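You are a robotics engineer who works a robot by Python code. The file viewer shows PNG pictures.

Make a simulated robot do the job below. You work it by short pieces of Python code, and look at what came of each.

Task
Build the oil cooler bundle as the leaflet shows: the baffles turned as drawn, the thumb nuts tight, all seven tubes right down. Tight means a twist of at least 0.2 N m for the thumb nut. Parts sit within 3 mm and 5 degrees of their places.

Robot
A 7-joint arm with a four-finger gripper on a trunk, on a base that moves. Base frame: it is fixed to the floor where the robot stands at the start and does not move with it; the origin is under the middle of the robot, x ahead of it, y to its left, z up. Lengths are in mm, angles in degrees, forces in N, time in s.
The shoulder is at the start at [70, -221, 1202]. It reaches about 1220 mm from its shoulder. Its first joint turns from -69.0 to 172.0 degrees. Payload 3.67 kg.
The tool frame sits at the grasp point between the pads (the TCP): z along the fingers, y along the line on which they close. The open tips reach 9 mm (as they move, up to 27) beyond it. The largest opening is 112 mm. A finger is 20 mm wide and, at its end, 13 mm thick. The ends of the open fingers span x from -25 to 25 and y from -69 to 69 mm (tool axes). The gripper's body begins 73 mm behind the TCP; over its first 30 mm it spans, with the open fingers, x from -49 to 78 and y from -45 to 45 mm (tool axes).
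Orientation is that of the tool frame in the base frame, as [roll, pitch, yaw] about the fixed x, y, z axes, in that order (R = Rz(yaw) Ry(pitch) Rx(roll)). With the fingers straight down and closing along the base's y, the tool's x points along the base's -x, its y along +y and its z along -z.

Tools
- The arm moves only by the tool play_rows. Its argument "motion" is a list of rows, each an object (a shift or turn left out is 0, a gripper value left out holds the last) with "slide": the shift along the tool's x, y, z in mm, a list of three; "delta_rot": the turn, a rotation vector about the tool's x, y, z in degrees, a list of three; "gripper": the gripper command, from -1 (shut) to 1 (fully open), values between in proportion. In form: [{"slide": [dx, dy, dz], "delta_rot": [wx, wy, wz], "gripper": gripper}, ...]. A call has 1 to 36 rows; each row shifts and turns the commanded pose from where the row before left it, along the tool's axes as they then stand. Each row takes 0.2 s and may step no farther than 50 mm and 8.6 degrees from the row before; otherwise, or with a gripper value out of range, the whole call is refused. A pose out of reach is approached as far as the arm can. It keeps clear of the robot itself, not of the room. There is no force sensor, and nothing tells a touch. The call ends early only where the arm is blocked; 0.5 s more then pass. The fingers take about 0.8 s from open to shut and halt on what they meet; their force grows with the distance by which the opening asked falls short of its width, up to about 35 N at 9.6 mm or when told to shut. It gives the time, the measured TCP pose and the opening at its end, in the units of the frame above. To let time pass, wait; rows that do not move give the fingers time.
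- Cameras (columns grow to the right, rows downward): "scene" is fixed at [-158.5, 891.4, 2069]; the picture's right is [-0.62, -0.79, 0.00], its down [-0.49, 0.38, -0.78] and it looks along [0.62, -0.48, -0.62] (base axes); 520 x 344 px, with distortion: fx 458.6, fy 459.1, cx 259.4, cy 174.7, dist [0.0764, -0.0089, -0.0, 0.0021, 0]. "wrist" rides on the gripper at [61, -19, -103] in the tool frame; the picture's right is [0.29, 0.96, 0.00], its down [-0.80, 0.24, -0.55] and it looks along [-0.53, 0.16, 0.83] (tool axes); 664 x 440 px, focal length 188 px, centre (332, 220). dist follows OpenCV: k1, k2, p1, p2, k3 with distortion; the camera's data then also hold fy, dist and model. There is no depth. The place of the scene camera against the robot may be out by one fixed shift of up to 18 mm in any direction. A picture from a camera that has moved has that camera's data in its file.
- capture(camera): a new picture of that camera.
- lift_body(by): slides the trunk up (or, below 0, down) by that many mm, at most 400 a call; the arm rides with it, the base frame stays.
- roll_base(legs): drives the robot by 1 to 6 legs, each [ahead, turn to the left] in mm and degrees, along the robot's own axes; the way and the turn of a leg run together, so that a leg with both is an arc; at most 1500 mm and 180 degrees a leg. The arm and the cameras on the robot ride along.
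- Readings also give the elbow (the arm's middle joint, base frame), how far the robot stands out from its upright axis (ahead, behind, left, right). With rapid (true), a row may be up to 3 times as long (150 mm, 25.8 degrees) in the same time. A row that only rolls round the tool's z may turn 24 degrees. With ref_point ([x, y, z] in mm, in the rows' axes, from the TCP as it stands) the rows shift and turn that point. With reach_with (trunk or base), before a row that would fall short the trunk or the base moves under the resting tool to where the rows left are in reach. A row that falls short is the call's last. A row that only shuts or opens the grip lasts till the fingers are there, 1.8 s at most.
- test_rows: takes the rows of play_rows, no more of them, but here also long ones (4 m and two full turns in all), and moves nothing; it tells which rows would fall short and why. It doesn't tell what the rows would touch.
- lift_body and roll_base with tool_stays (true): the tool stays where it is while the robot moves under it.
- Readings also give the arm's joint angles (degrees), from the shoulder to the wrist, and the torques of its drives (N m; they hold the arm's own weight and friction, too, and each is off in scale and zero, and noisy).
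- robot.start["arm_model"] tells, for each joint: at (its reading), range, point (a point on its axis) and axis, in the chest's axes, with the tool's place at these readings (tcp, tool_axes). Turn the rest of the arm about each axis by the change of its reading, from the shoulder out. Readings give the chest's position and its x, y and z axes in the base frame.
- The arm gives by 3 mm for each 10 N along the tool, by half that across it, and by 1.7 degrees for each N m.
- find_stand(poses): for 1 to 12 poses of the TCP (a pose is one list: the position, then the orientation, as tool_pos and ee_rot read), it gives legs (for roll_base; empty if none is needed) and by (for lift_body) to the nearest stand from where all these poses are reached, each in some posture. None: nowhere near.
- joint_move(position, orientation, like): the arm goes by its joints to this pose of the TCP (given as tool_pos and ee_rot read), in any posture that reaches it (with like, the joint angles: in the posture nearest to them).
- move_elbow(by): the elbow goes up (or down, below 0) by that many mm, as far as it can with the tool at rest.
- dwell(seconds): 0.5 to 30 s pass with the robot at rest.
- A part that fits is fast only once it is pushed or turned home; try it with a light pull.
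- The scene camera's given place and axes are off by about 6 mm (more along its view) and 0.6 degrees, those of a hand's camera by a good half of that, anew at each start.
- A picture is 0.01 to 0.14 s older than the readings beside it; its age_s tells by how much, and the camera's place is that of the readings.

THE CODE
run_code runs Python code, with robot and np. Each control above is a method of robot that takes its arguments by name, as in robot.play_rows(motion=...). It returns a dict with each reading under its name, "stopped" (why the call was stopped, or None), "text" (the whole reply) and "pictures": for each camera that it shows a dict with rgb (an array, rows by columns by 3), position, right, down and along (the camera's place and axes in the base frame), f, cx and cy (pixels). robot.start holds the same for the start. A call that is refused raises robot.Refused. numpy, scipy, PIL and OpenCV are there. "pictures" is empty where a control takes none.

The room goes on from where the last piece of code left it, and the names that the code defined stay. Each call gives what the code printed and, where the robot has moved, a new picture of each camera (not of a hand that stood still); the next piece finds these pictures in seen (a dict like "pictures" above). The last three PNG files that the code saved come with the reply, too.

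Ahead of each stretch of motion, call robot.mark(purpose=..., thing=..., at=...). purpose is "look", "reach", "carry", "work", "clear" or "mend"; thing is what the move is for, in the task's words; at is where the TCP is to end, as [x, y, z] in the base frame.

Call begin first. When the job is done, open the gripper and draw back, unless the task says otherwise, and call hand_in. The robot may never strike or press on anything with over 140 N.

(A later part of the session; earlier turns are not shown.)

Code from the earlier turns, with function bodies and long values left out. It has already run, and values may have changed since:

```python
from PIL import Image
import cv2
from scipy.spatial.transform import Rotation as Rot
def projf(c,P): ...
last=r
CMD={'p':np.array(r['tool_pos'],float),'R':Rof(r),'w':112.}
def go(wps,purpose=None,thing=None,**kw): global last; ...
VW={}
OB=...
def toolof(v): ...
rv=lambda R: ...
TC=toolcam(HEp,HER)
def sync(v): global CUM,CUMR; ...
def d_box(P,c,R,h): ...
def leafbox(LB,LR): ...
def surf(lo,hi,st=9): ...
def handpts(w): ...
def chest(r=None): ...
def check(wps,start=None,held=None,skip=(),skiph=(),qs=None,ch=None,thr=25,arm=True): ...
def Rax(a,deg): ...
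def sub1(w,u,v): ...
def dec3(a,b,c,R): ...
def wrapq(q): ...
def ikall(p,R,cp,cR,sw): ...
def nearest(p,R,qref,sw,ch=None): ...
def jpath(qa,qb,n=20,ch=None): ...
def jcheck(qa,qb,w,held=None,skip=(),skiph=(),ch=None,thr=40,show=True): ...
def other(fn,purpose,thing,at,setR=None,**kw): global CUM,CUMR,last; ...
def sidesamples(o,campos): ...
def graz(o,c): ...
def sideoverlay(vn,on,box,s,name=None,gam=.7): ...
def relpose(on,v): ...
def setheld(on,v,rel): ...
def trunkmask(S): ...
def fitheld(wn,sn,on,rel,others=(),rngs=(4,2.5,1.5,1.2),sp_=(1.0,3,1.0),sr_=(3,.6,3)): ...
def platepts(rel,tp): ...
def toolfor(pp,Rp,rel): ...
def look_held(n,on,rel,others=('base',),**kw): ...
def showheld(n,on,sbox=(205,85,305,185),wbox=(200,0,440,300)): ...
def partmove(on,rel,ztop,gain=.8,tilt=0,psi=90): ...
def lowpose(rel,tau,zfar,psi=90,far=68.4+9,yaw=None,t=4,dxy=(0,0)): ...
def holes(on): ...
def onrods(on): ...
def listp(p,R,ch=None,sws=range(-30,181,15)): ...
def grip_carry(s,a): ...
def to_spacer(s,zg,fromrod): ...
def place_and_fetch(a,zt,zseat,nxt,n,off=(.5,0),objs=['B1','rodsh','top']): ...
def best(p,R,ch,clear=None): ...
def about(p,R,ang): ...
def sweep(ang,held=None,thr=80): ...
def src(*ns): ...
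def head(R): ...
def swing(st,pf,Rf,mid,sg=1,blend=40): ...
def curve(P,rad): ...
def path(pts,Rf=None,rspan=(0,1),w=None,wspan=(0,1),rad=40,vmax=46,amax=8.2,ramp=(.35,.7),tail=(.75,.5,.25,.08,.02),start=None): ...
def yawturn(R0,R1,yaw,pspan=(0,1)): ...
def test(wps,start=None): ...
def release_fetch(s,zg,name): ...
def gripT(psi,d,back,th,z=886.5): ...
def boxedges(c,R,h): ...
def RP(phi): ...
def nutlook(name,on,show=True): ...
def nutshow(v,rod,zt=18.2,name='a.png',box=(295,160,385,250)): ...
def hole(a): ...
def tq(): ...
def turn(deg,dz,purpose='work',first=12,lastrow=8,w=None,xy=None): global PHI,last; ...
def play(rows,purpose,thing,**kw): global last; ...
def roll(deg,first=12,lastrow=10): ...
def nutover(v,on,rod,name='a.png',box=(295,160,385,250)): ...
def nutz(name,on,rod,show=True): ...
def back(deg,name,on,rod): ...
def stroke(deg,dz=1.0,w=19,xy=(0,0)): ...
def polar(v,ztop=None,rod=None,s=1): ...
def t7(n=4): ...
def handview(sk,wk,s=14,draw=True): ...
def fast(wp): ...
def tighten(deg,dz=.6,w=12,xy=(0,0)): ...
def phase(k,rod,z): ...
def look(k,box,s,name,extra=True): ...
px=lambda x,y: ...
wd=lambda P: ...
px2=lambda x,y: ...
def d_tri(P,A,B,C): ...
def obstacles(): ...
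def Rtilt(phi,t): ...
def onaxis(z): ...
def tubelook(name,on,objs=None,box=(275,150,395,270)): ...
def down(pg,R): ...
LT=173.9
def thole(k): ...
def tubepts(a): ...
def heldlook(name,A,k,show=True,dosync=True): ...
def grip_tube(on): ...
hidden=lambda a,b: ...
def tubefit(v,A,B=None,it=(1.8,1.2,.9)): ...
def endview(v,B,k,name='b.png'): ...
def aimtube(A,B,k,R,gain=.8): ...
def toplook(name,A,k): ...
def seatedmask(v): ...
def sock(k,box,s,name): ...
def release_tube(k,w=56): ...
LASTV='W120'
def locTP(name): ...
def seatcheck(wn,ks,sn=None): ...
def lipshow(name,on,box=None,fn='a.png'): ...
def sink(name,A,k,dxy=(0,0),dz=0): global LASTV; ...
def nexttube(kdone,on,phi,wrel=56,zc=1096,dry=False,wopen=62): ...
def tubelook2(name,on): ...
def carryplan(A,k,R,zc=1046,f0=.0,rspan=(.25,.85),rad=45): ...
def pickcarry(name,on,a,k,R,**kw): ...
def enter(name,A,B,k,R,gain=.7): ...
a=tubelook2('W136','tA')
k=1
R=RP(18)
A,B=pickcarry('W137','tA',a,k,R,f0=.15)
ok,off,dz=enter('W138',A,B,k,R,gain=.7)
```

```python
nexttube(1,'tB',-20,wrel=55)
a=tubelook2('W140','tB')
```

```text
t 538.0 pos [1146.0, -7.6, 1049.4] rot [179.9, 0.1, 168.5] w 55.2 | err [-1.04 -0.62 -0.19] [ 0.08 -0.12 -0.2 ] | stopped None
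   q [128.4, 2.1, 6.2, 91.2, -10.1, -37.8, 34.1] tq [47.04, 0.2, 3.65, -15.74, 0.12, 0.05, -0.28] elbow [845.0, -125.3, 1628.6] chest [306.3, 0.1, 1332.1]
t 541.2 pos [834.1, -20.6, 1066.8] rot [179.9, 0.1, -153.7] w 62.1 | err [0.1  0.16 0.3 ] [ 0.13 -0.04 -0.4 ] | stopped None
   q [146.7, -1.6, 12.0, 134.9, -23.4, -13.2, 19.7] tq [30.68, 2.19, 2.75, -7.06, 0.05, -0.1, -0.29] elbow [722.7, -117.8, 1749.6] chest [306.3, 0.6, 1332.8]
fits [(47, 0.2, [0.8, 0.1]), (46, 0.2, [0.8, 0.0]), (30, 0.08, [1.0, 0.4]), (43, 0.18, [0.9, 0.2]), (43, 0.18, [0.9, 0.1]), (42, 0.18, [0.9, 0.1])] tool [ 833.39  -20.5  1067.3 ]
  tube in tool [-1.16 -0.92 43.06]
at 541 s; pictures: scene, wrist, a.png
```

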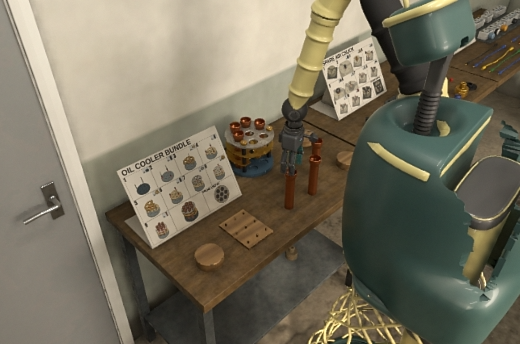

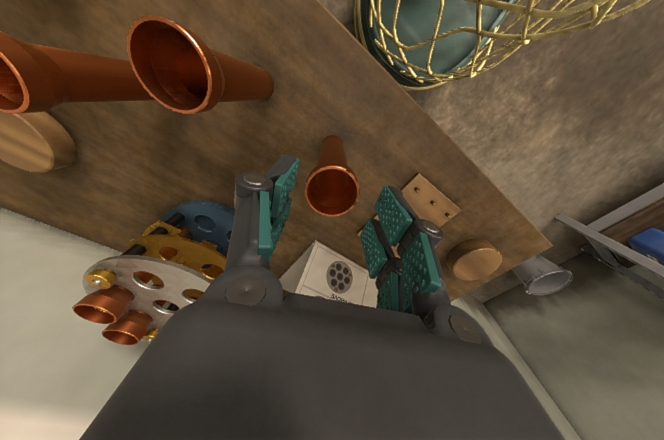

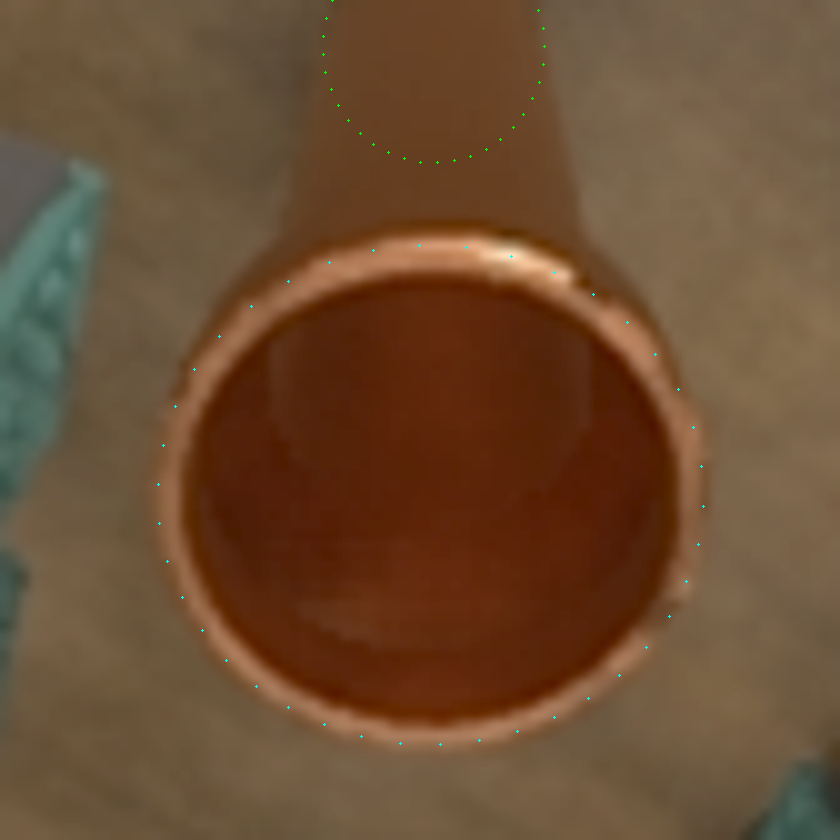

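```python
R=RP(-20); pg=np.r_[OB['tB']['pose'][:2]+[-.3,0],1038.0]
down(pg,R)
a=tubelook2('W141','tB')
k=2; R=RP(-50); OB['tB']['gone']=True; carryplan(np.array([0,0,a[2]]),k,R,f0=.2); OB['tB']['gone']=False
```

```text
6 rows; near: {('hand', 'tB'): (7.9, 2)}
t 542.6 pos [834.0, -20.5, 1037.2] rot [179.9, 0.0, -153.2] w 62.1 | err [-0.54  0.2  -0.8 ] [0.09 0.05 0.1 ] | stopped None
   q [143.0, -3.4, 11.0, 134.4, -23.6, -9.4, 19.7] tq [32.45, 1.43, 1.65, -5.62, -0.01, -0.03, -0.23] elbow [745.3, -95.0, 1728.4] chest [306.3, 0.4, 1332.8]
fits [(40, 0.11, [0.2, 0.2]), (40, 0.11, [0.2, 0.2]), (40, 0.11, [0.2, 0.2]), (40, 0.11, [0.2, 0.2]), (39, 0.11, [0.2, 0.2]), (35, 0.09, [0.2, 0.2])] tool [ 833.41  -20.15 1037.03]
  tube in tool [-1.26 -1.03 12.79]
16 rows; near: {('held', 'bench'): (3.2, 0), ('held', 'N120'): (14.0, 15), ('held', 'rod120'): (23.6, 15), ('held', 'S1'): (20.9, 12), ('held', 'TP'): (11.5, 15)}
  q min [141.95  -2.86  11.17  99.68 -32.72 -52.36 -18.48   0.  ] max [158.81  17.98  18.28 134.95 -22.62 -10.39  19.54   0.  ] end [141.95  17.74  17.89  99.98 -32.72 -50.58 -18.23   0.  ] elbow [ 780.08 -273.85 1704.23]
16 every row is in reach
at 543 s; pictures: scene, wrist, a.png
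```

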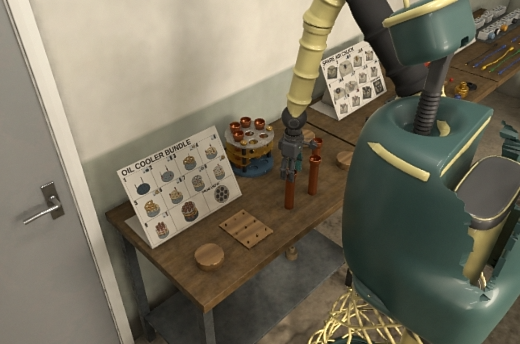

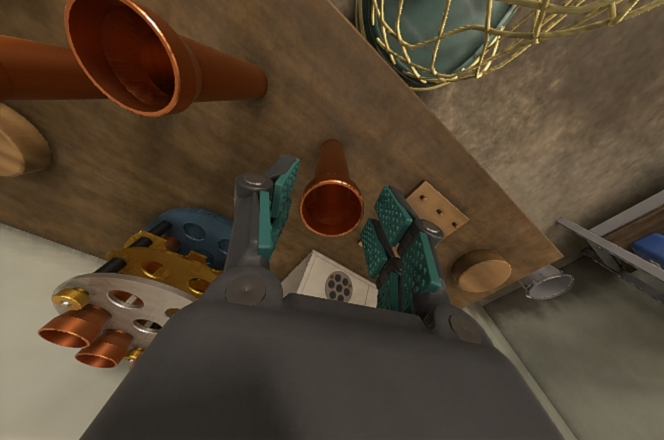

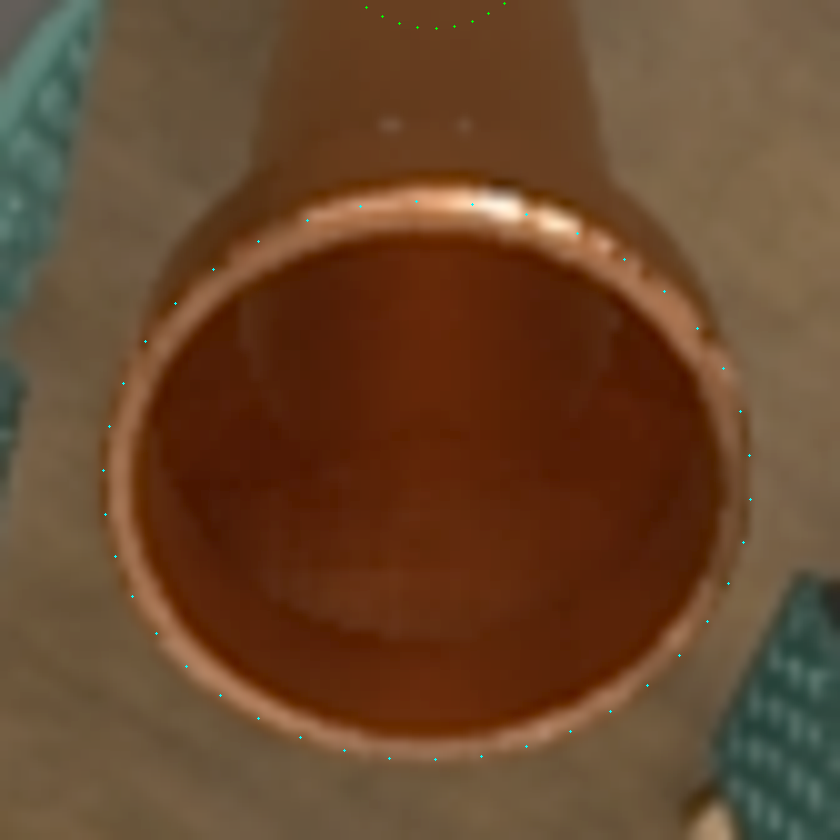

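```python
def pickcarry(name,on,a,k,R,**kw):
    sh=CMD['R']@np.array([a[0],a[1],0])*.75; sh[2]=0
    A=np.array([a[0]*.2,0,a[2]]); z1=last['tool_pos'][2]
    go([dict(p=CMD['p']+sh,w=52),dict(w=46),dict(w=32,n=2),dict(n=1)],'reach','tube'); assert 42<last['width']<49; OB[on]['gone']=True
    A[2]+=last['tool_pos'][2]-z1
    wp,t=carryplan(A,k,R,**kw); assert all(w_['w']==32 for w_ in wp) and 'every row' in t['text']
    go(wp,'carry','tube'); assert 42<last['width']<49 and not last['stopped']
    A,B=heldlook(name,A,k); endview(VW[name],B,k); print(A,B); return A,B
A,B=pickcarry('W142','tB',a,k,R,f0=.2)
```

```text
t 543.7 pos [835.8, -20.9, 1037.8] rot [179.8, 0.0, -153.2] w 45.6 | err [ 1.2  -0.49  0.77] [0.09 0.08 0.05] | stopped None
   q [143.1, -3.1, 10.9, 134.2, -23.7, -9.8, 19.5] tq [32.16, 1.48, 2.16, -6.48, -0.03, 0.08, -0.15] elbow [746.6, -93.1, 1725.4] chest [306.3, 0.2, 1332.8]
16 rows; near: {('held', 'bench'): (2.6, 0), ('held', 'N120'): (14.0, 15), ('held', 'rod120'): (23.6, 15), ('held', 'S1'): (20.9, 12), ('held', 'TP'): (11.5, 15)}
  q min [142.01  -2.8   11.13  99.69 -32.7  -52.41 -18.49   0.  ] max [158.83  17.98  18.28 134.82 -22.63 -10.5   19.48   0.  ] end [142.01  17.74  17.89  99.99 -32.7  -50.63 -18.23   0.  ] elbow [ 779.76 -274.14 1704.51]
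16 every row is in reach
t 547.4 pos [1099.7, -47.1, 1203.6] rot [179.9, -0.1, -123.1] w 45.6 | err [ 1.9  -0.43  1.31] [-0.03  0.14  0.2 ] | stopped None
   q [141.6, 18.5, 19.0, 99.7, -34.1, -51.4, -17.4] tq [42.4, -4.84, 10.99, -18.05, 0.03, 0.12, -0.17] elbow [780.8, -279.0, 1699.7] chest [306.5, 0.1, 1332.4]
W142 {('W142', 'TP'): (116, 0.1)} tool [1098.39  -46.62 1203.14] [ 179.82   -0.09 -122.99] -cmd [0.59 0.05 0.85]
refit th [1098.71  -46.66 1189.75    0.      0.      0.  ] [ 0.22 -0.26  0.    0.    0.    0.  ] {('W142', 'th'): (35, 0.19)}
  bottom in tool [  0.24  -0.37 187.29] r 18.19 pts 29 rms 0.15
  top in tool [-0.16 -0.33 13.39] | to hole: bottom [0.03 0.5 ] z 1015.9 top [-0.77  0.2 ]
[-0.16 -0.33 13.39] [  0.24  -0.37 187.29]
at 547 s; pictures: scene, wrist, a.png, b.png
```

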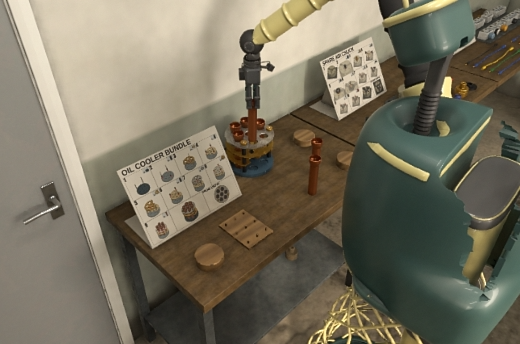

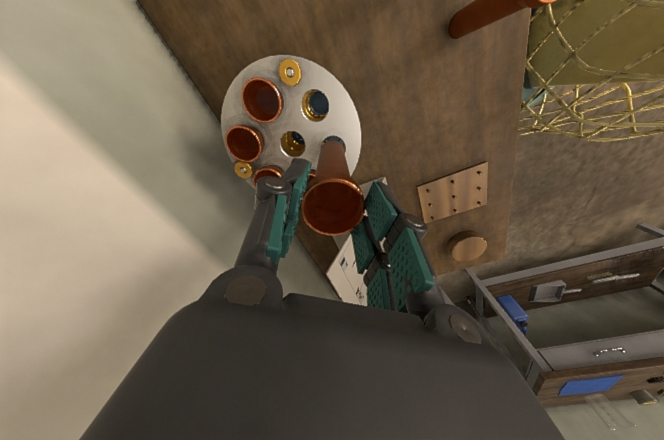

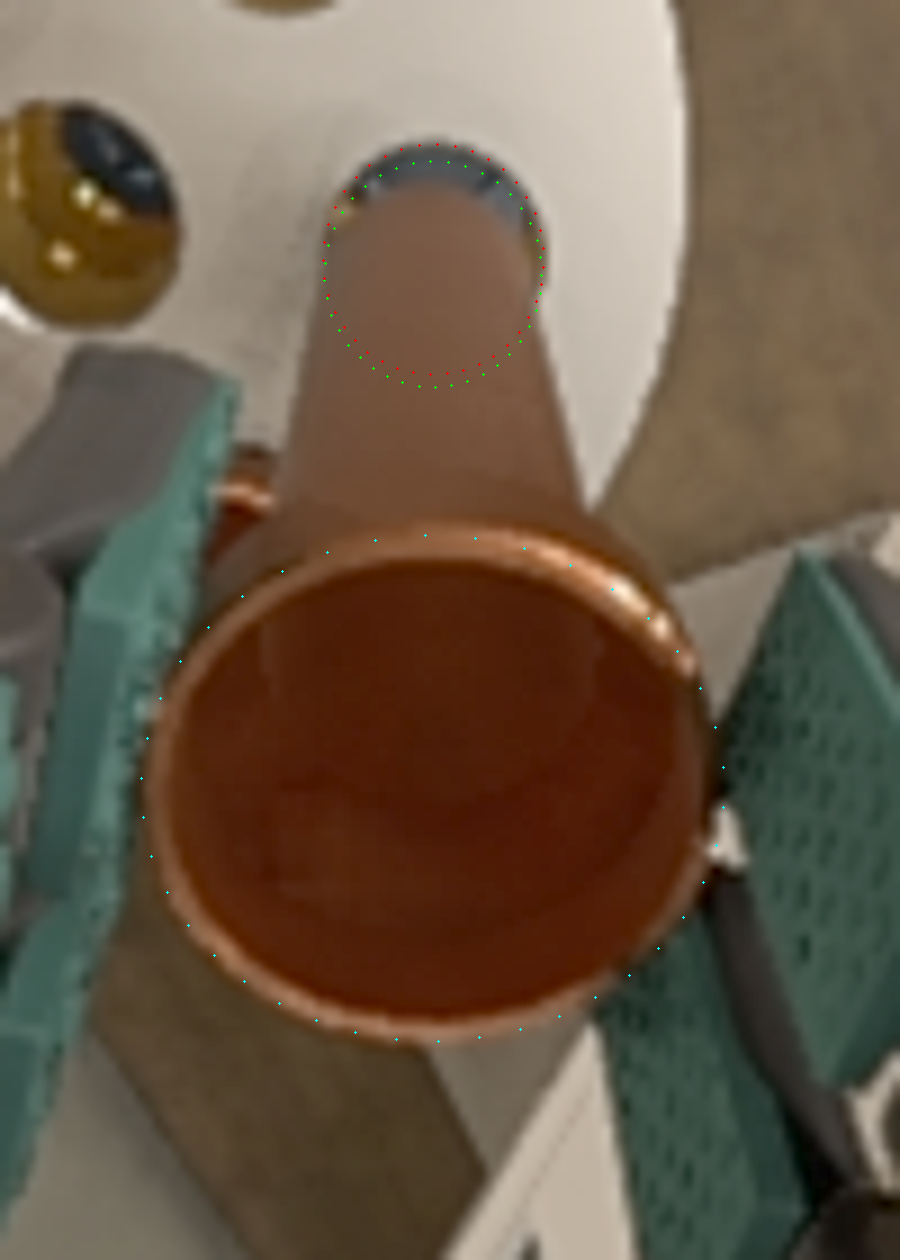

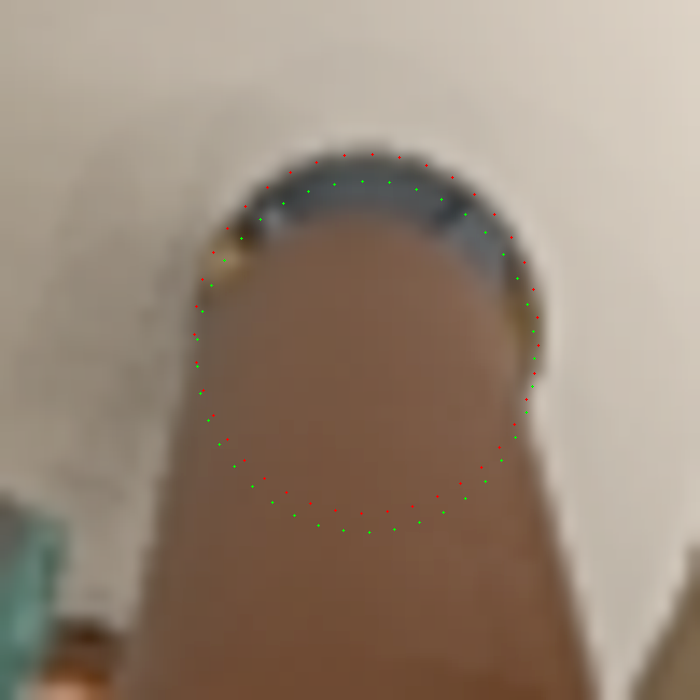

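```python
from scipy.ndimage import map_coordinates
from scipy.optimize import least_squares
def endfit(v,A,B0,show=None):
    I=v['rgb'].astype(float); red=(I[...,0]-I[...,1])-.6*np.maximum(I[...,1]-I[...,2]-18,0)
    uv=projf(TC,B0[None])[0]; ref=np.median(red[int(uv[1])-5:int(uv[1])+4,int(uv[0])-4:int(uv[0])+5]); pts=[]
    for t in np.radians(np.arange(-100,101,8)):
        d=np.array([np.sin(t),-np.cos(t)]); r=np.arange(4,18,.05); s=map_coordinates(red,[uv[1]+r*d[1],uv[0]+r*d[0]],order=1)
        j=np.argmax(s<.55*ref)
        if j>0: pts.append(uv+r[j]*d)
    pts=np.array(pts)
    def res(x):
        B=np.r_[x[:2],B0[2]]; P=np.array([A+(B-A)*f+x[2]*np.array([np.cos(t),np.sin(t),0]) for f in(.75,1) for t in np.linspace(0,6.283,72)])
        H=cv2.convexHull(projf(TC,P).astype(np.float32)); return np.array([cv2.pointPolygonTest(H,(float(a),float(b)),True) for a,b in pts]+[(x[2]-17.7)*2])
    s=least_squares(res,np.r_[B0[:2]+.01,17.7],loss='soft_l1',f_scale=.3,diff_step=None,jac=lambda x:np.array([(res(x+e*.05)-res(x-e*.05))/.1 for e in np.eye(3)]).T)
    B=np.r_[s.x[:2],B0[2]]; print('endfit',B,'r',s.x[2].round(2),'rms',np.sqrt(np.mean(res(s.x)**2)).round(2),'was',B0); return B
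for nm,A_,B_ in [('W132',[-0.07,-0.17,14.55],[-0.81,-0.99,188.45]),('W137',[-0.42,-0.1,13.94],[-1.66,0.45,187.84]),('W124',[-14.17,-0.31,11.6],[-13.58,0.14,185.5])]:
    endfit(VW[nm],np.array(A_),np.array(B_))
B=endfit(VW['W142'],A,B); endview(VW['W142'],B,k)
p,R_=toolof(VW['W142']); print(thole(k)-(p+R_@B)[:2])
```

```text
endfit [ -0.64   0.27 188.45] r 17.73 rms 0.34 was [ -0.81  -0.99 188.45]
endfit [ -1.7    0.09 187.84] r 17.77 rms 0.96 was [ -1.66   0.45 187.84]
endfit [-14.97   1.12 185.5 ] r 17.73 rms 0.61 was [-13.58   0.14 185.5 ]
endfit [ -3.28   0.36 187.29] r 17.82 rms 0.81 was [  0.24  -0.37 187.29]
[-1.28 -2.86]
at 547 s; pictures: b.png
```

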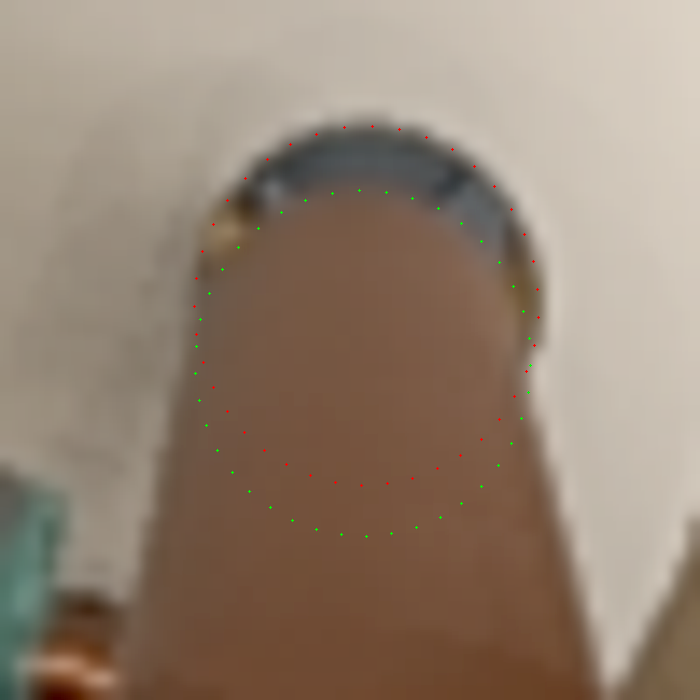

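```python
B=np.array([-2.7,0,B[2]])
ok,off,dz=enter('W143',A,B,k,R,gain=.8); print(ok,off,dz)
if ok: v=sink('W144',A,k,off*.6,-np.clip(dz,-1.5,1.5)+1)
```

```text
corr [-1.28 -1.13]
t 549.1 pos [1095.9, -47.9, 1191.0] rot [-179.4, 0.1, -123.7] w 45.6 | err [-1.21 -0.16  9.71] [-0.25 -0.56 -0.4 ] | stopped None
   q [141.1, 18.0, 18.2, 100.5, -34.5, -49.4, -16.4] tq [27.55, -4.11, 5.83, -10.3, -0.16, 0.67, -0.33] elbow [786.6, -277.2, 1700.6] chest [304.2, 0.3, 1334.3]
W143 {('W143', 'TP'): (105, 0.17)} tool [1095.85  -47.65 1191.05] [-179.44    0.15 -123.65] -cmd [-1.26  0.09  9.76]
refit th [1096.38  -47.39 1177.66    0.      0.      0.  ] [0.04 0.36 0.   0.   0.   0.  ] {('W143', 'th'): (37, 0.21)}
  top in tool [-0.48 -0.16 13.39] top z 1177.7 to hole [1.56 0.93]
False [1.56 0.93] 9.758706293210253
at 549 s; pictures: scene, wrist, a.png
```

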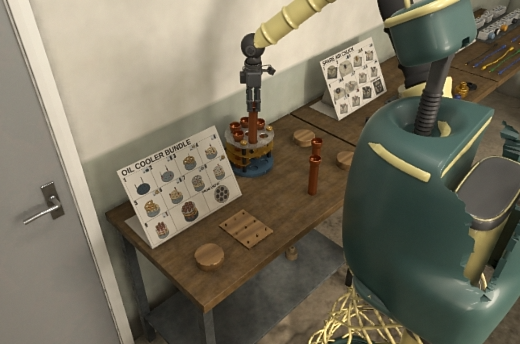

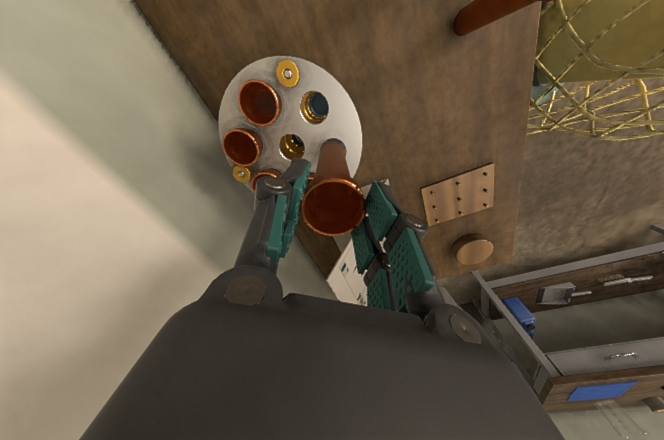

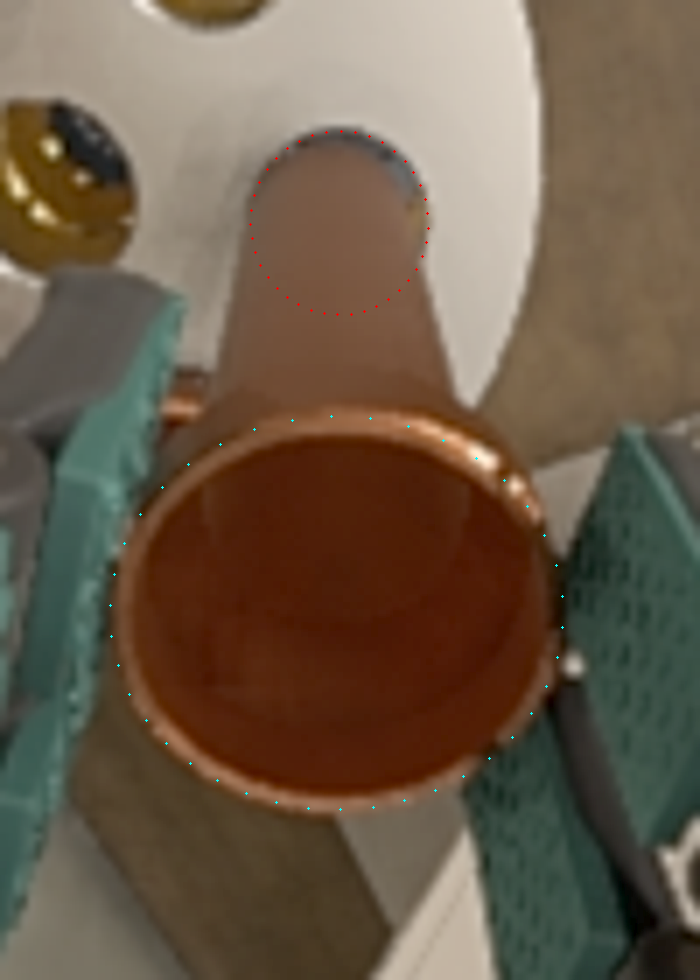

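```python
v=VW['W143']; p,R_=toolof(v); A=R_.T@(OB['th']['pose'][:3]-p)
B1=endfit(v,A,B); B2=tubefit(v,A)
print(thole(k)-(p+R_@B1)[:2],thole(k)-(p+R_@B2)[:2])
endview(v,B1,k,'a.png')
uv=projf(TC,B1[None])[0]; box=(int(uv[0]-25),int(uv[1]-25),int(uv[0]+25),int(uv[1]+45))
ims=[np.array(Image.fromarray(VW[n_]['rgb'].astype(np.uint8)).crop(box).resize((400,560),Image.BICUBIC)) for n_ in('W132','W137','W142','W143')]
Image.fromarray(np.hstack(ims)).save('b.png')
```

```text
endfit [ -3.73  -0.03 187.29] r 17.9 rms 0.63 was [ -2.7    0.   187.29]
  bottom in tool [ -0.4   -0.54 187.29] r 18.32 pts 30 rms 0.24
[-1.79 -1.3 ] [-0.37  1.76]
at 549 s; pictures: a.png, b.png
```

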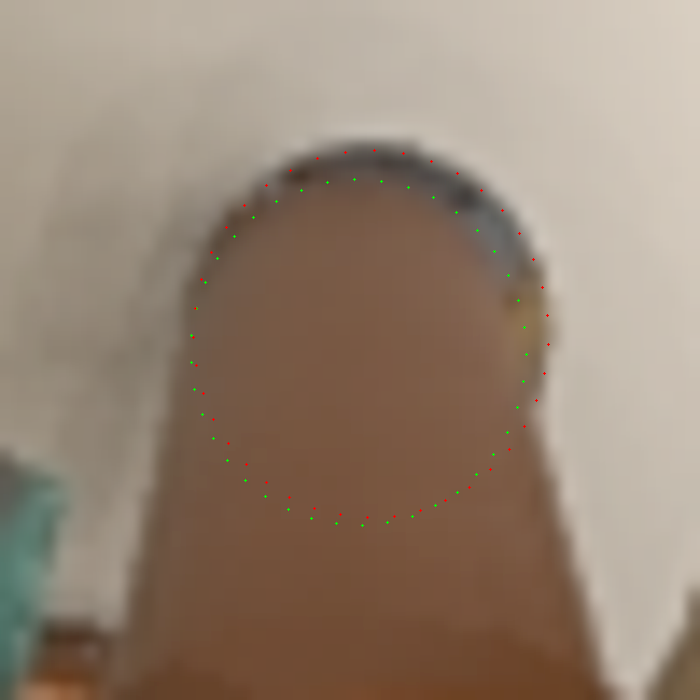

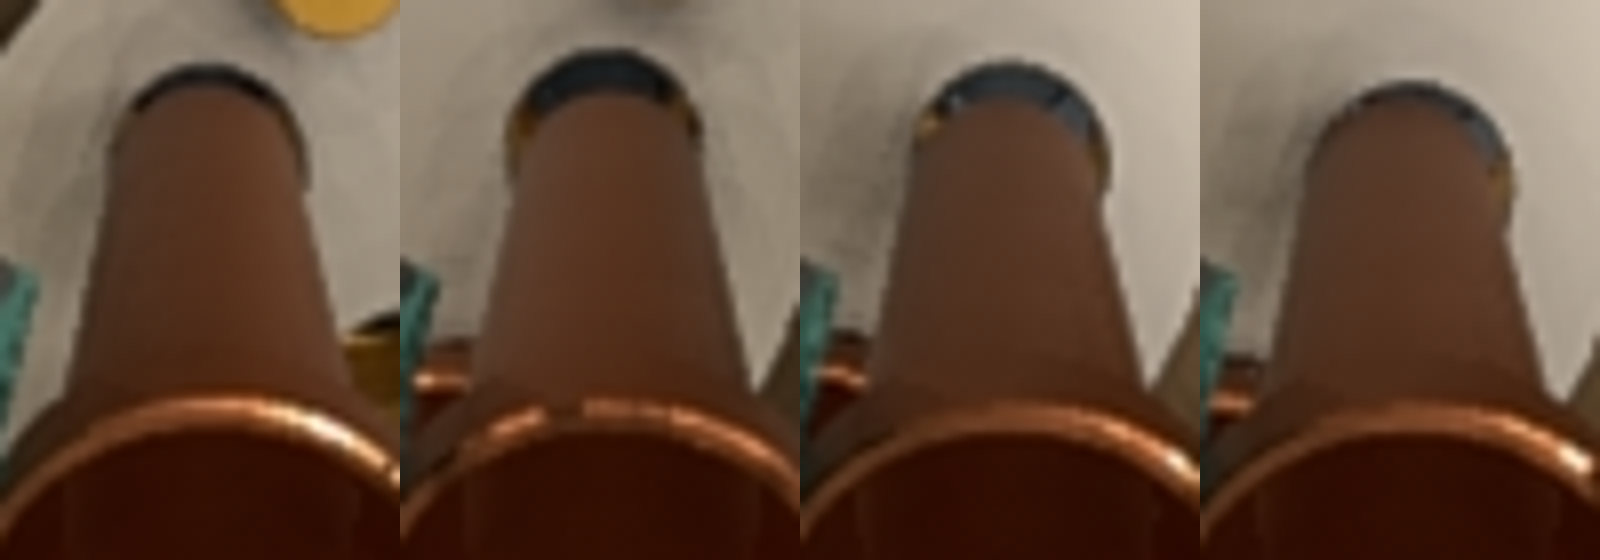

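```python
def endfit2(v,A,B0,verbose=True):
    I=v['rgb'].astype(float); red=(I[...,0]-I[...,1])-.6*np.maximum(I[...,1]-I[...,2]-18,0); G=I[...,1]
    uv=projf(TC,B0[None])[0]; ref=np.median(red[int(uv[1])-8:int(uv[1])-2,int(uv[0])-3:int(uv[0])+4]); pts=[]
    for t in np.radians(np.arange(-30,31,6)):
        d=np.array([np.sin(t),-np.cos(t)]); r=np.arange(4,18,.05); s=map_coordinates(red,[uv[1]+r*d[1],uv[0]+r*d[0]],order=1); j=np.argmax(s<.45*ref)
        if j>0: pts.append(uv+r[j]*d)
    n1=len(pts)
    for dy in np.arange(6,22,1.):
        for sd in(-1,1):
            r0=12.2+dy*.16; r=np.arange(r0-3,r0+3.5,.05); s=map_coordinates(G,[np.full(len(r),uv[1]+dy),uv[0]+sd*r],order=1)
            if s[-1]-s[0]>40 and s[-1]>105: pts.append([uv[0]+sd*r[np.argmax(s>(s[0]+s[-1])/2)],uv[1]+dy])
    pts=np.array(pts)
    def res(x):
        B=np.r_[x[:2],B0[2]]; P=np.array([A+(B-A)*f+x[2]*np.array([np.cos(t),np.sin(t),0]) for f in(.2,1) for t in np.linspace(0,6.283,72)])
        H=cv2.convexHull(projf(TC,P).astype(np.float32)); return np.array([cv2.pointPolygonTest(H,(float(a),float(b)),True) for a,b in pts]+[(x[2]-17.8)*1.5])
    s=least_squares(res,np.r_[B0[:2]+.01,17.8],loss='soft_l1',f_scale=.2,jac=lambda x:np.array([(res(x+e*.05)-res(x-e*.05))/.1 for e in np.eye(3)]).T)
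    B=np.r_[s.x[:2],B0[2]]; print('endfit2',B,'r',s.x[2].round(2),'pts',n1,len(pts)-n1,'rms',np.sqrt(np.mean(res(s.x)**2)).round(2)); return B
for nm,A_,B_ in [('W132',[-0.07,-0.17,14.55],[-0.81,-0.99,188.45]),('W133',[-0.07,-0.17,14.55],[-0.81,-0.99,188.45]),('W137',[-0.42,-0.1,13.94],[-1.66,0.45,187.84]),('W124',[-14.17,-0.31,11.6],[-13.58,0.14,185.5]),('W142',[-0.16,-0.33,13.39],[-2.7,0,187.29])]:
    endfit2(VW[nm],np.array(A_),np.array(B_))
B=endfit2(v,A,B); endview(v,B,k,'a.png'); print(thole(k)-(p+R_@B)[:2],'in tool',R_.T@np.r_[thole(k)-(p+R_@B)[:2],0])
```

```text
endfit2 [ -0.73  -0.99 188.45] r 17.65 pts 11 28 rms 0.17
endfit2 [  0.07  -1.24 188.45] r 17.65 pts 11 25 rms 0.14
endfit2 [ -1.29   0.49 187.84] r 17.7 pts 11 26 rms 0.14
endfit2 [-14.5    0.53 185.5 ] r 17.54 pts 11 26 rms 0.23
endfit2 [ -3.18  -0.72 187.29] r 17.73 pts 11 22 rms 0.09
endfit2 [ -3.14  -1.25 187.29] r 17.81 pts 11 25 rms 0.11
[-2.48 -0.14] in tool [ 1.49  1.99 -0.02]
at 549 s; pictures: a.png
```

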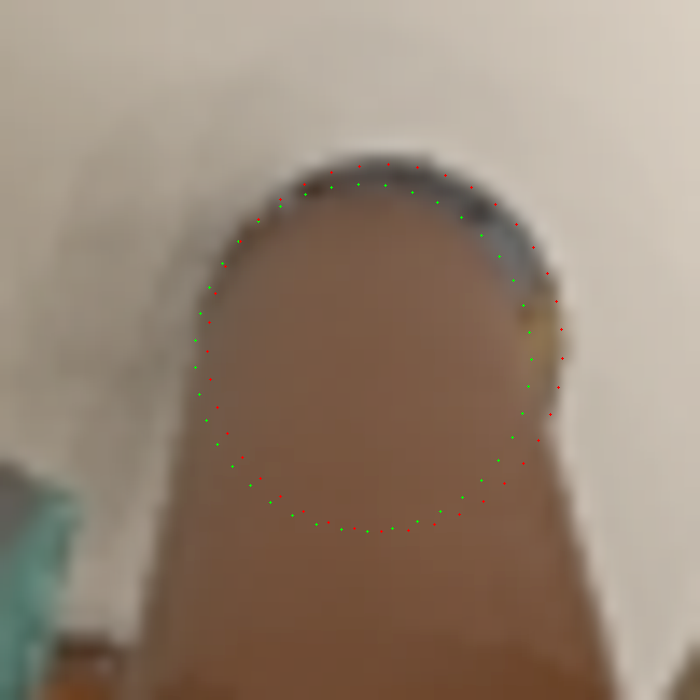

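```python
z0=A[2]+LT; c=CMD['p'].copy()
go([dict(p=[c[0],c[1],1003.5+z0]),dict(p=[c[0]-1.5,c[1]-.7,1006.5+z0],n=2)],'mend','tube')
def heldlook2(name,A,B,k,dosync=False):
    v=toplook(name,A,k); p,R_=toolof(v); A=R_.T@(OB['th']['pose'][:3]-p); B=endfit2(v,A,np.r_[B[:2],A[2]+LT]); Bw=p+R_@B; endview(v,B,k,'a.png')
    print('  bottom to hole',thole(k)-Bw[:2],'z',round(Bw[2],1))
    if dosync: sync(v)
    return A,B,thole(k)-Bw[:2],Bw[2]
A,B,off,zb=heldlook2('W144',A,B,k)
```

```text
t 550.0 pos [1095.8, -47.4, 1193.8] rot [-179.6, -0.1, -123.6] w 45.6 | err [0.19 1.04 0.01] [-0.3  -0.28 -0.3 ] | stopped None
   q [141.5, 18.0, 18.2, 100.6, -34.3, -49.8, -16.7] tq [41.55, -4.5, 12.26, -18.09, 0.08, -0.1, -0.28] elbow [782.9, -275.9, 1703.7] chest [306.5, -1.8, 1334.4]
W144 {('W144', 'TP'): (102, 0.14)} tool [1095.66  -48.39 1193.63] [-179.69   -0.12 -123.53] -cmd [ 0.04  0.05 -0.16]
refit th [1096.45  -47.72 1180.24    0.      0.      0.  ] [0.35 0.43 0.   0.   0.   0.  ] {('W144', 'th'): (39, 0.42)}
  top in tool [-1.03 -0.21 13.39] top z 1180.2 to hole [1.49 1.26]
endfit2 [ -2.94  -1.45 187.29] r 17.79 pts 11 26 rms 0.15
  bottom to hole [-1.17  1.18] z 1006.3
at 550 s; pictures: scene, wrist, a.png
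```

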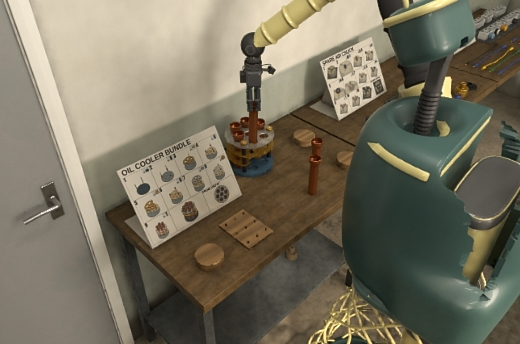

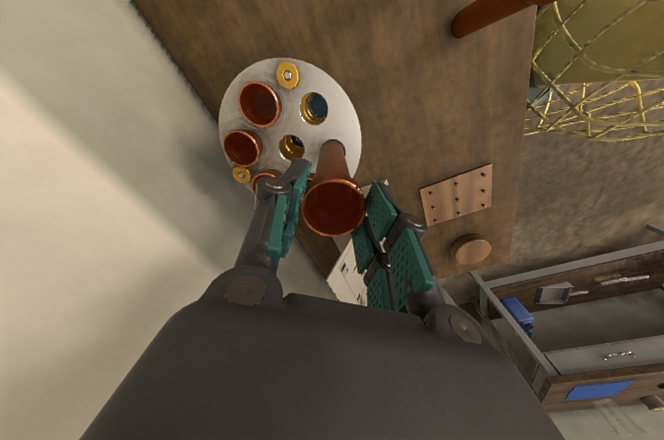

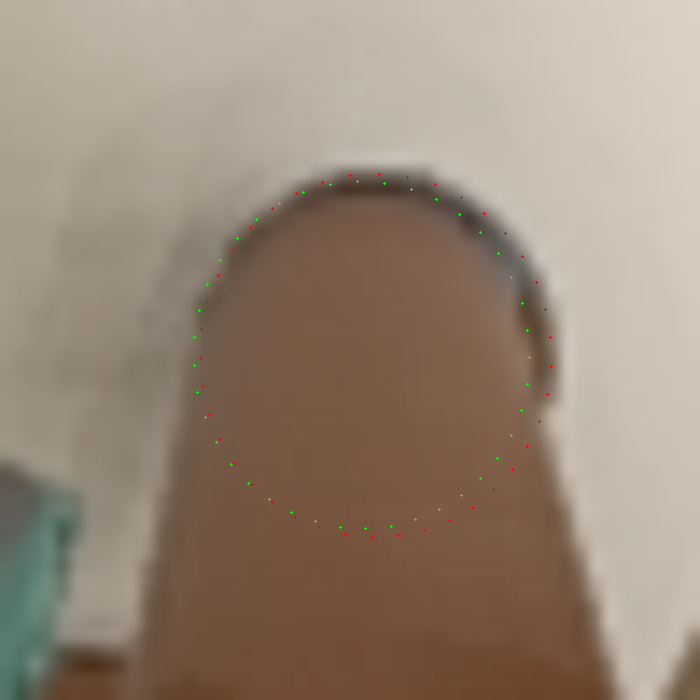

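```python
c=CMD['p'].copy(); q_=c[:2]+np.array([-1.15,.8])
go([dict(p=[*q_,c[2]-.5],n=2),dict(p=[*q_,998+z0],v=2.2)],'mend','tube')
A,B,off,zb=heldlook2('W145',A,B,k)
```

```text
t 551.5 pos [1094.3, -46.9, 1185.3] rot [-179.6, -0.1, -123.6] w 45.6 | err [-0.16  0.74  0.01] [-0.3  -0.28 -0.3 ] | stopped None
   q [140.9, 17.8, 18.0, 100.8, -34.4, -49.1, -16.5] tq [41.81, -4.15, 11.42, -17.82, -0.07, -0.1, -0.28] elbow [784.5, -271.1, 1700.8] chest [306.3, -1.6, 1334.5]
W145 {('W145', 'TP'): (101, 0.15)} tool [1094.55  -47.39 1185.39] [-179.62   -0.15 -123.56] -cmd [0.08 0.26 0.1 ]
refit th [1095.28  -46.51 1172.      0.      0.      0.  ] [-0.06  0.21  0.    0.    0.    0.  ] {('W145', 'th'): (39, 0.29)}
  top in tool [-1.17 -0.04 13.38] top z 1172.0 to hole [2.66 0.05]
endfit2 [ -2.78  -1.48 187.28] r 17.81 pts 11 26 rms 0.15
  bottom to hole [-0.12  0.52] z 998.1
at 552 s; pictures: scene, wrist, a.png
```

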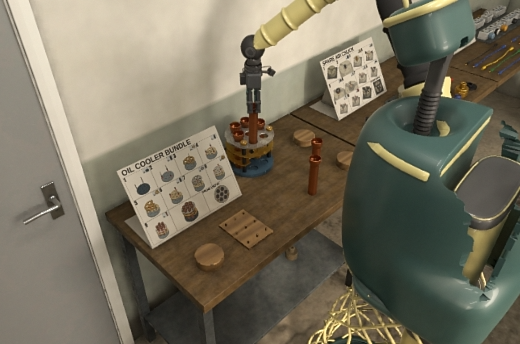

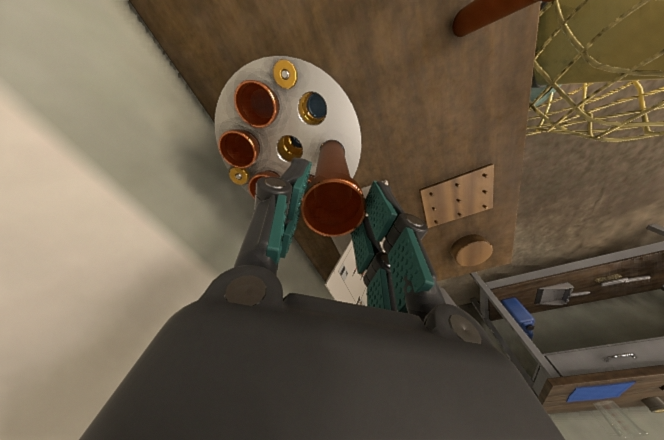

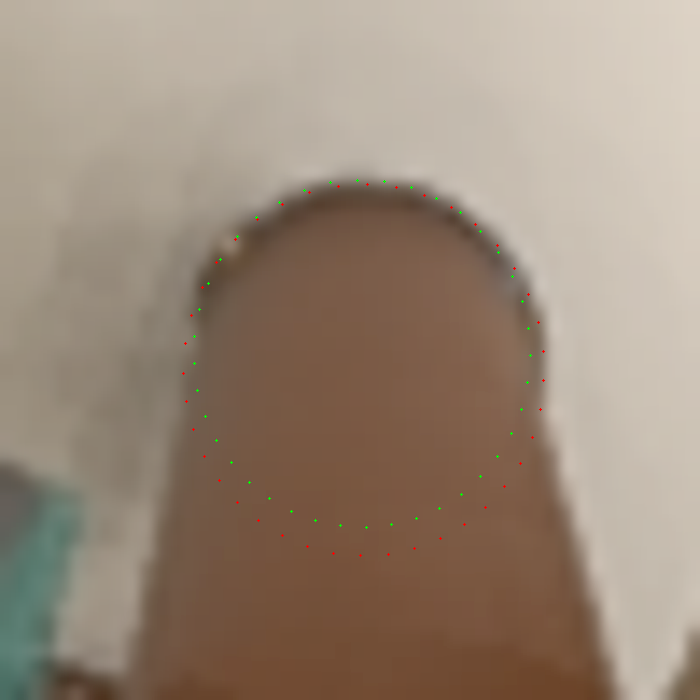

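```python
def sink2(name,A,B,k,vname,press=2.5):
    global LASTV
    v=VW[vname]; p,R_=toolof(v); z0=A[2]+LT; c=CMD['p'].copy(); d=R_@(B-A); d/=np.linalg.norm(d)
    rot=Rot.from_rotvec(np.cross(d,[0,0,-1.])*.9).as_matrix(); q_=c[:2]+(thole(k)-(p+R_@A)[:2])*.85; dz=np.clip(p[2]-c[2],-1.5,1.5)
    print('turn',rv(rot),'shift',q_-c[:2])
    zend=862.5-press+z0-dz; L=c[2]-zend
    wp=path([np.r_[q_,c[2]-16],np.r_[q_,zend]],rot@CMD['R'],rspan=(0,16/L),rad=4,vmax=12,ramp=(.4,.7),tail=(.75,.5,.35,.25,.15,.05)); check(wp,thr=14,arm=False)
    go(wp,'carry','tube'); v=toplook(name,A,k); LASTV=name; return v
v=sink2('W146',A,B,k,'W145',press=3)
```

```text
turn [0.14 0.83 0.  ] shift [2.26 0.04]
17 rows; near: {('hand', 'S1'): (11.3, 15), ('hand', 'N120'): (3.5, 16), ('hand', 'rod120'): (12.7, 16)}
t 555.1 pos [1097.6, -47.8, 1047.8] rot [179.6, -0.4, -123.5] w 45.6 | err [ 0.87 -0.2   1.12] [-0.25 -0.27 -0.2 ] | stopped None
   q [130.0, 15.7, 15.8, 100.0, -37.1, -38.5, -14.9] tq [41.7, -2.8, 6.31, -13.31, -0.26, -0.53, -0.32] elbow [844.4, -239.7, 1628.8] chest [305.8, 0.6, 1334.2]
W146 {('W146', 'TP'): (65, 0.22)} tool [1097.4   -47.28 1048.37] [ 179.62   -0.32 -123.46] -cmd [0.67 0.32 1.69]
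refit th [1097.88  -46.63 1034.98    0.      0.      0.  ] [-0.09 -0.29  0.    0.    0.    0.  ] {('W146', 'th'): (36, 0.39)}
  top in tool [-0.88 -0.13 13.38] top z 1035.0 to hole [0.06 0.17]
at 555 s; pictures: scene, wrist
```

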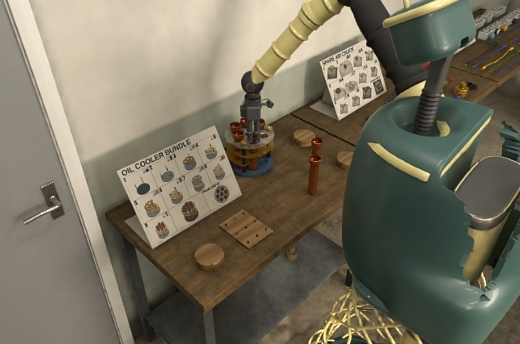

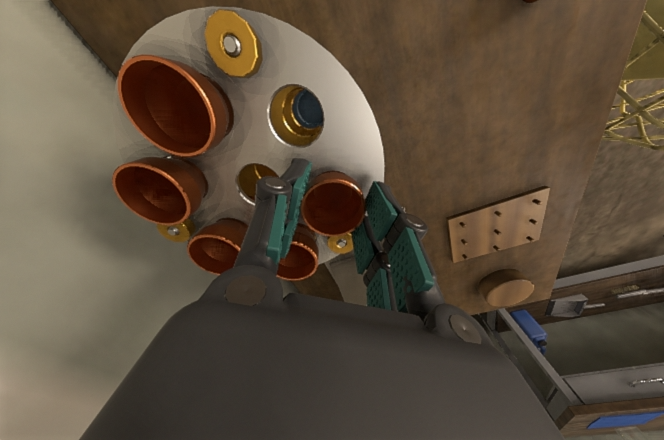

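```python
nexttube(2,'tC',-80,wrel=55,dry=True)
```

```text
13 rows; near: {('hand', 'rod120'): (15.6, 0), ('hand', 'N120'): (9.1, 0), ('hand', 'S1'): (11.7, 0), ('hand', 'Sx'): (3.7, 0), ('hand', 'tC'): (19.9, 12)}
  q min [130.37  16.25   2.43 100.2  -60.37 -41.54 -25.81   0.  ] max [151.11  21.47  16.36 138.56 -36.62 -18.25 -15.45   0.  ] end [148.25  17.12   2.43 138.39 -60.37 -18.25 -22.41   0.  ] elbow [ 739.35 -286.33 1738.19]
16 every row is in reach
at 555 s; pictures: scene, wrist
```

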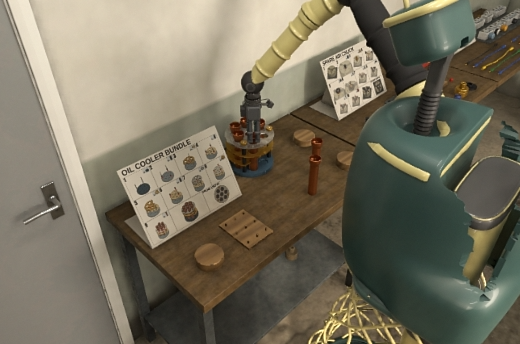

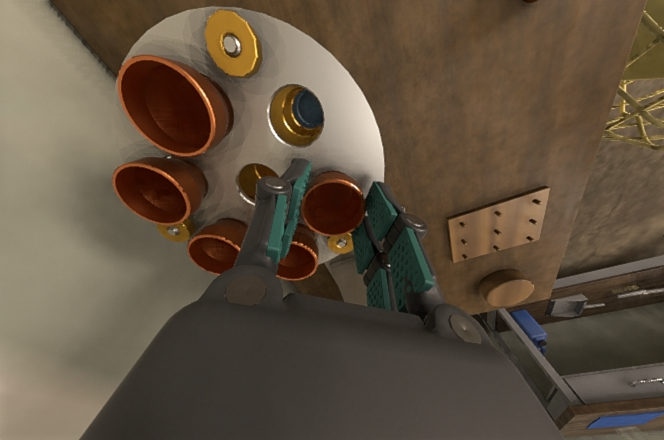

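```python
nexttube(2,'tC',-80,wrel=52)
a=tubelook2('W147','tC')
```

```text
t 556.3 pos [1099.2, -48.0, 1046.0] rot [179.5, -0.4, -123.5] w 52.0 | err [ 2.47 -0.4  -1.57] [-0.2  -0.19 -0.2 ] | stopped None
   q [129.9, 15.7, 15.8, 100.0, -37.1, -38.5, -15.0] tq [43.8, -3.36, 9.46, -13.29, -0.03, 0.02, -0.23] elbow [847.4, -241.3, 1628.9] chest [306.1, 0.2, 1334.1]
t 559.3 pos [841.3, -150.2, 1066.1] rot [-179.9, -0.1, -93.5] w 61.8 | err [ 0.72 -0.95 -0.4 ] [-0.11 -0.09 -0.2 ] | stopped None
   q [148.1, 16.9, 2.8, 138.3, -61.0, -18.4, -21.2] tq [28.79, -6.73, 5.81, -6.26, 0.08, -0.01, -0.24] elbow [738.4, -283.9, 1740.7] chest [306.9, 0.1, 1333.7]
fits [(39, 0.14, [0.9, -0.3]), (39, 0.14, [0.9, -0.3]), (39, 0.14, [0.9, -0.3]), (37, 0.13, [0.9, -0.3]), (42, 0.17, [0.8, -0.3]), (45, 0.2, [0.9, -0.4])] tool [ 841.24 -149.23 1065.75]
  tube in tool [ 0.17 -0.13 41.51]
at 559 s; pictures: scene, wrist, a.png
```

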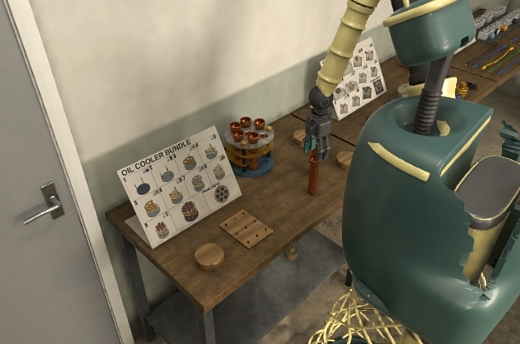

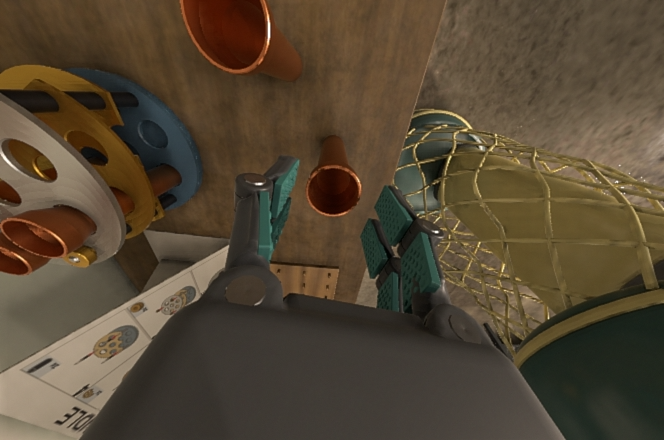

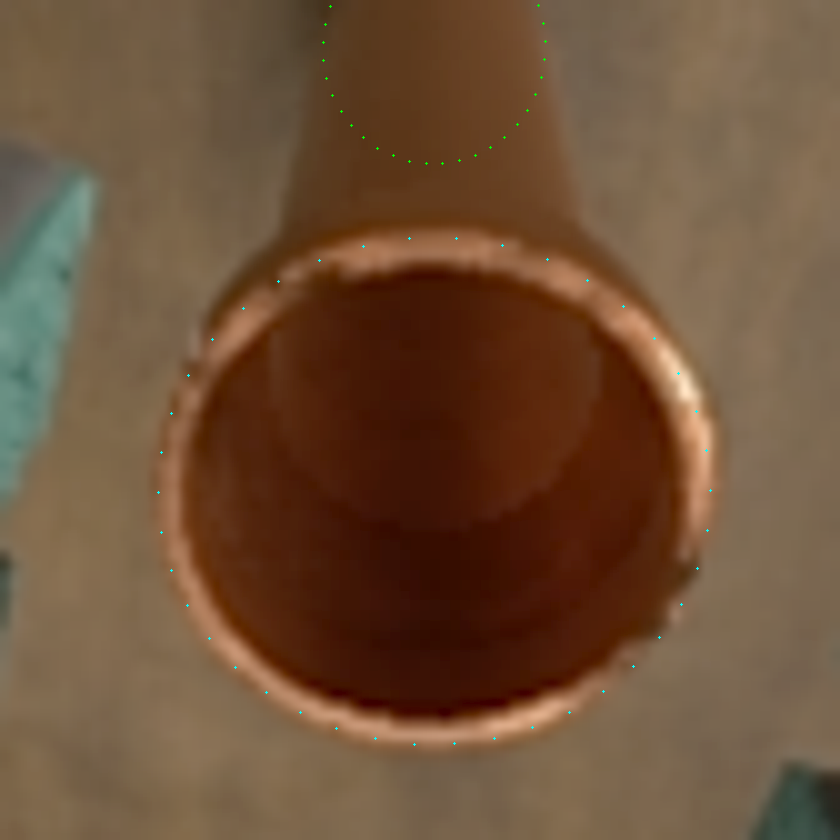

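```python
R=RP(-80); pg=np.r_[OB['tC']['pose'][:2]+[-.2,.1],1038.5]
down(pg,R)
a=tubelook2('W148','tC')
k=3; R=RP(-121); OB['tC']['gone']=True; carryplan(np.array([0,0,a[2]]),k,R,f0=.2); OB['tC']['gone']=False
```

```text
6 rows; near: {('hand', 'tC'): (7.9, 5)}
t 560.8 pos [841.2, -147.8, 1037.8] rot [-179.9, -0.1, -93.5] w 61.8 | err [-0.05  1.62 -0.7 ] [-0.11 -0.09 -0.2 ] | stopped None
   q [144.4, 13.1, 1.0, 137.8, -63.0, -12.9, -18.7] tq [31.34, -5.15, 3.9, -4.71, -0.13, 0.15, -0.1] elbow [765.0, -246.8, 1723.3] chest [307.0, 0.1, 1333.7]
fits [(28, 0.14, [-0.6, 0.3]), (29, 0.27, [-0.2, -0.5]), (38, 0.45, [-0.4, -0.2]), (34, 0.46, [-1.0, -0.2]), (22, 0.27, [-2.5, -0.1]), (17, 0.21, [-2.5, 0.6])] tool [ 841.27 -148.2  1037.65]
  tube in tool [ 1.03  0.42 13.42]
16 rows; near: {('held', 'bench'): (3.1, 0), ('held', 'S2'): (20.8, 15), ('held', 'N240'): (13.9, 15), ('held', 'S4'): (21.0, 12), ('held', 'rod240'): (24.9, 15), ('held', 'TP'): (11.5, 15)}
  q min [139.4   13.93   1.3  100.22 -62.62 -60.27 -83.08   0.  ] max [160.96  33.39  26.06 138.47 -48.09 -14.03 -19.27   0.  ] end [139.4   31.59  25.76 100.52 -48.83 -58.38 -82.74   0.  ] elbow [ 788.76 -386.13 1655.02]
16 every row is in reach
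at 561 s; pictures: scene, wrist, a.png
```

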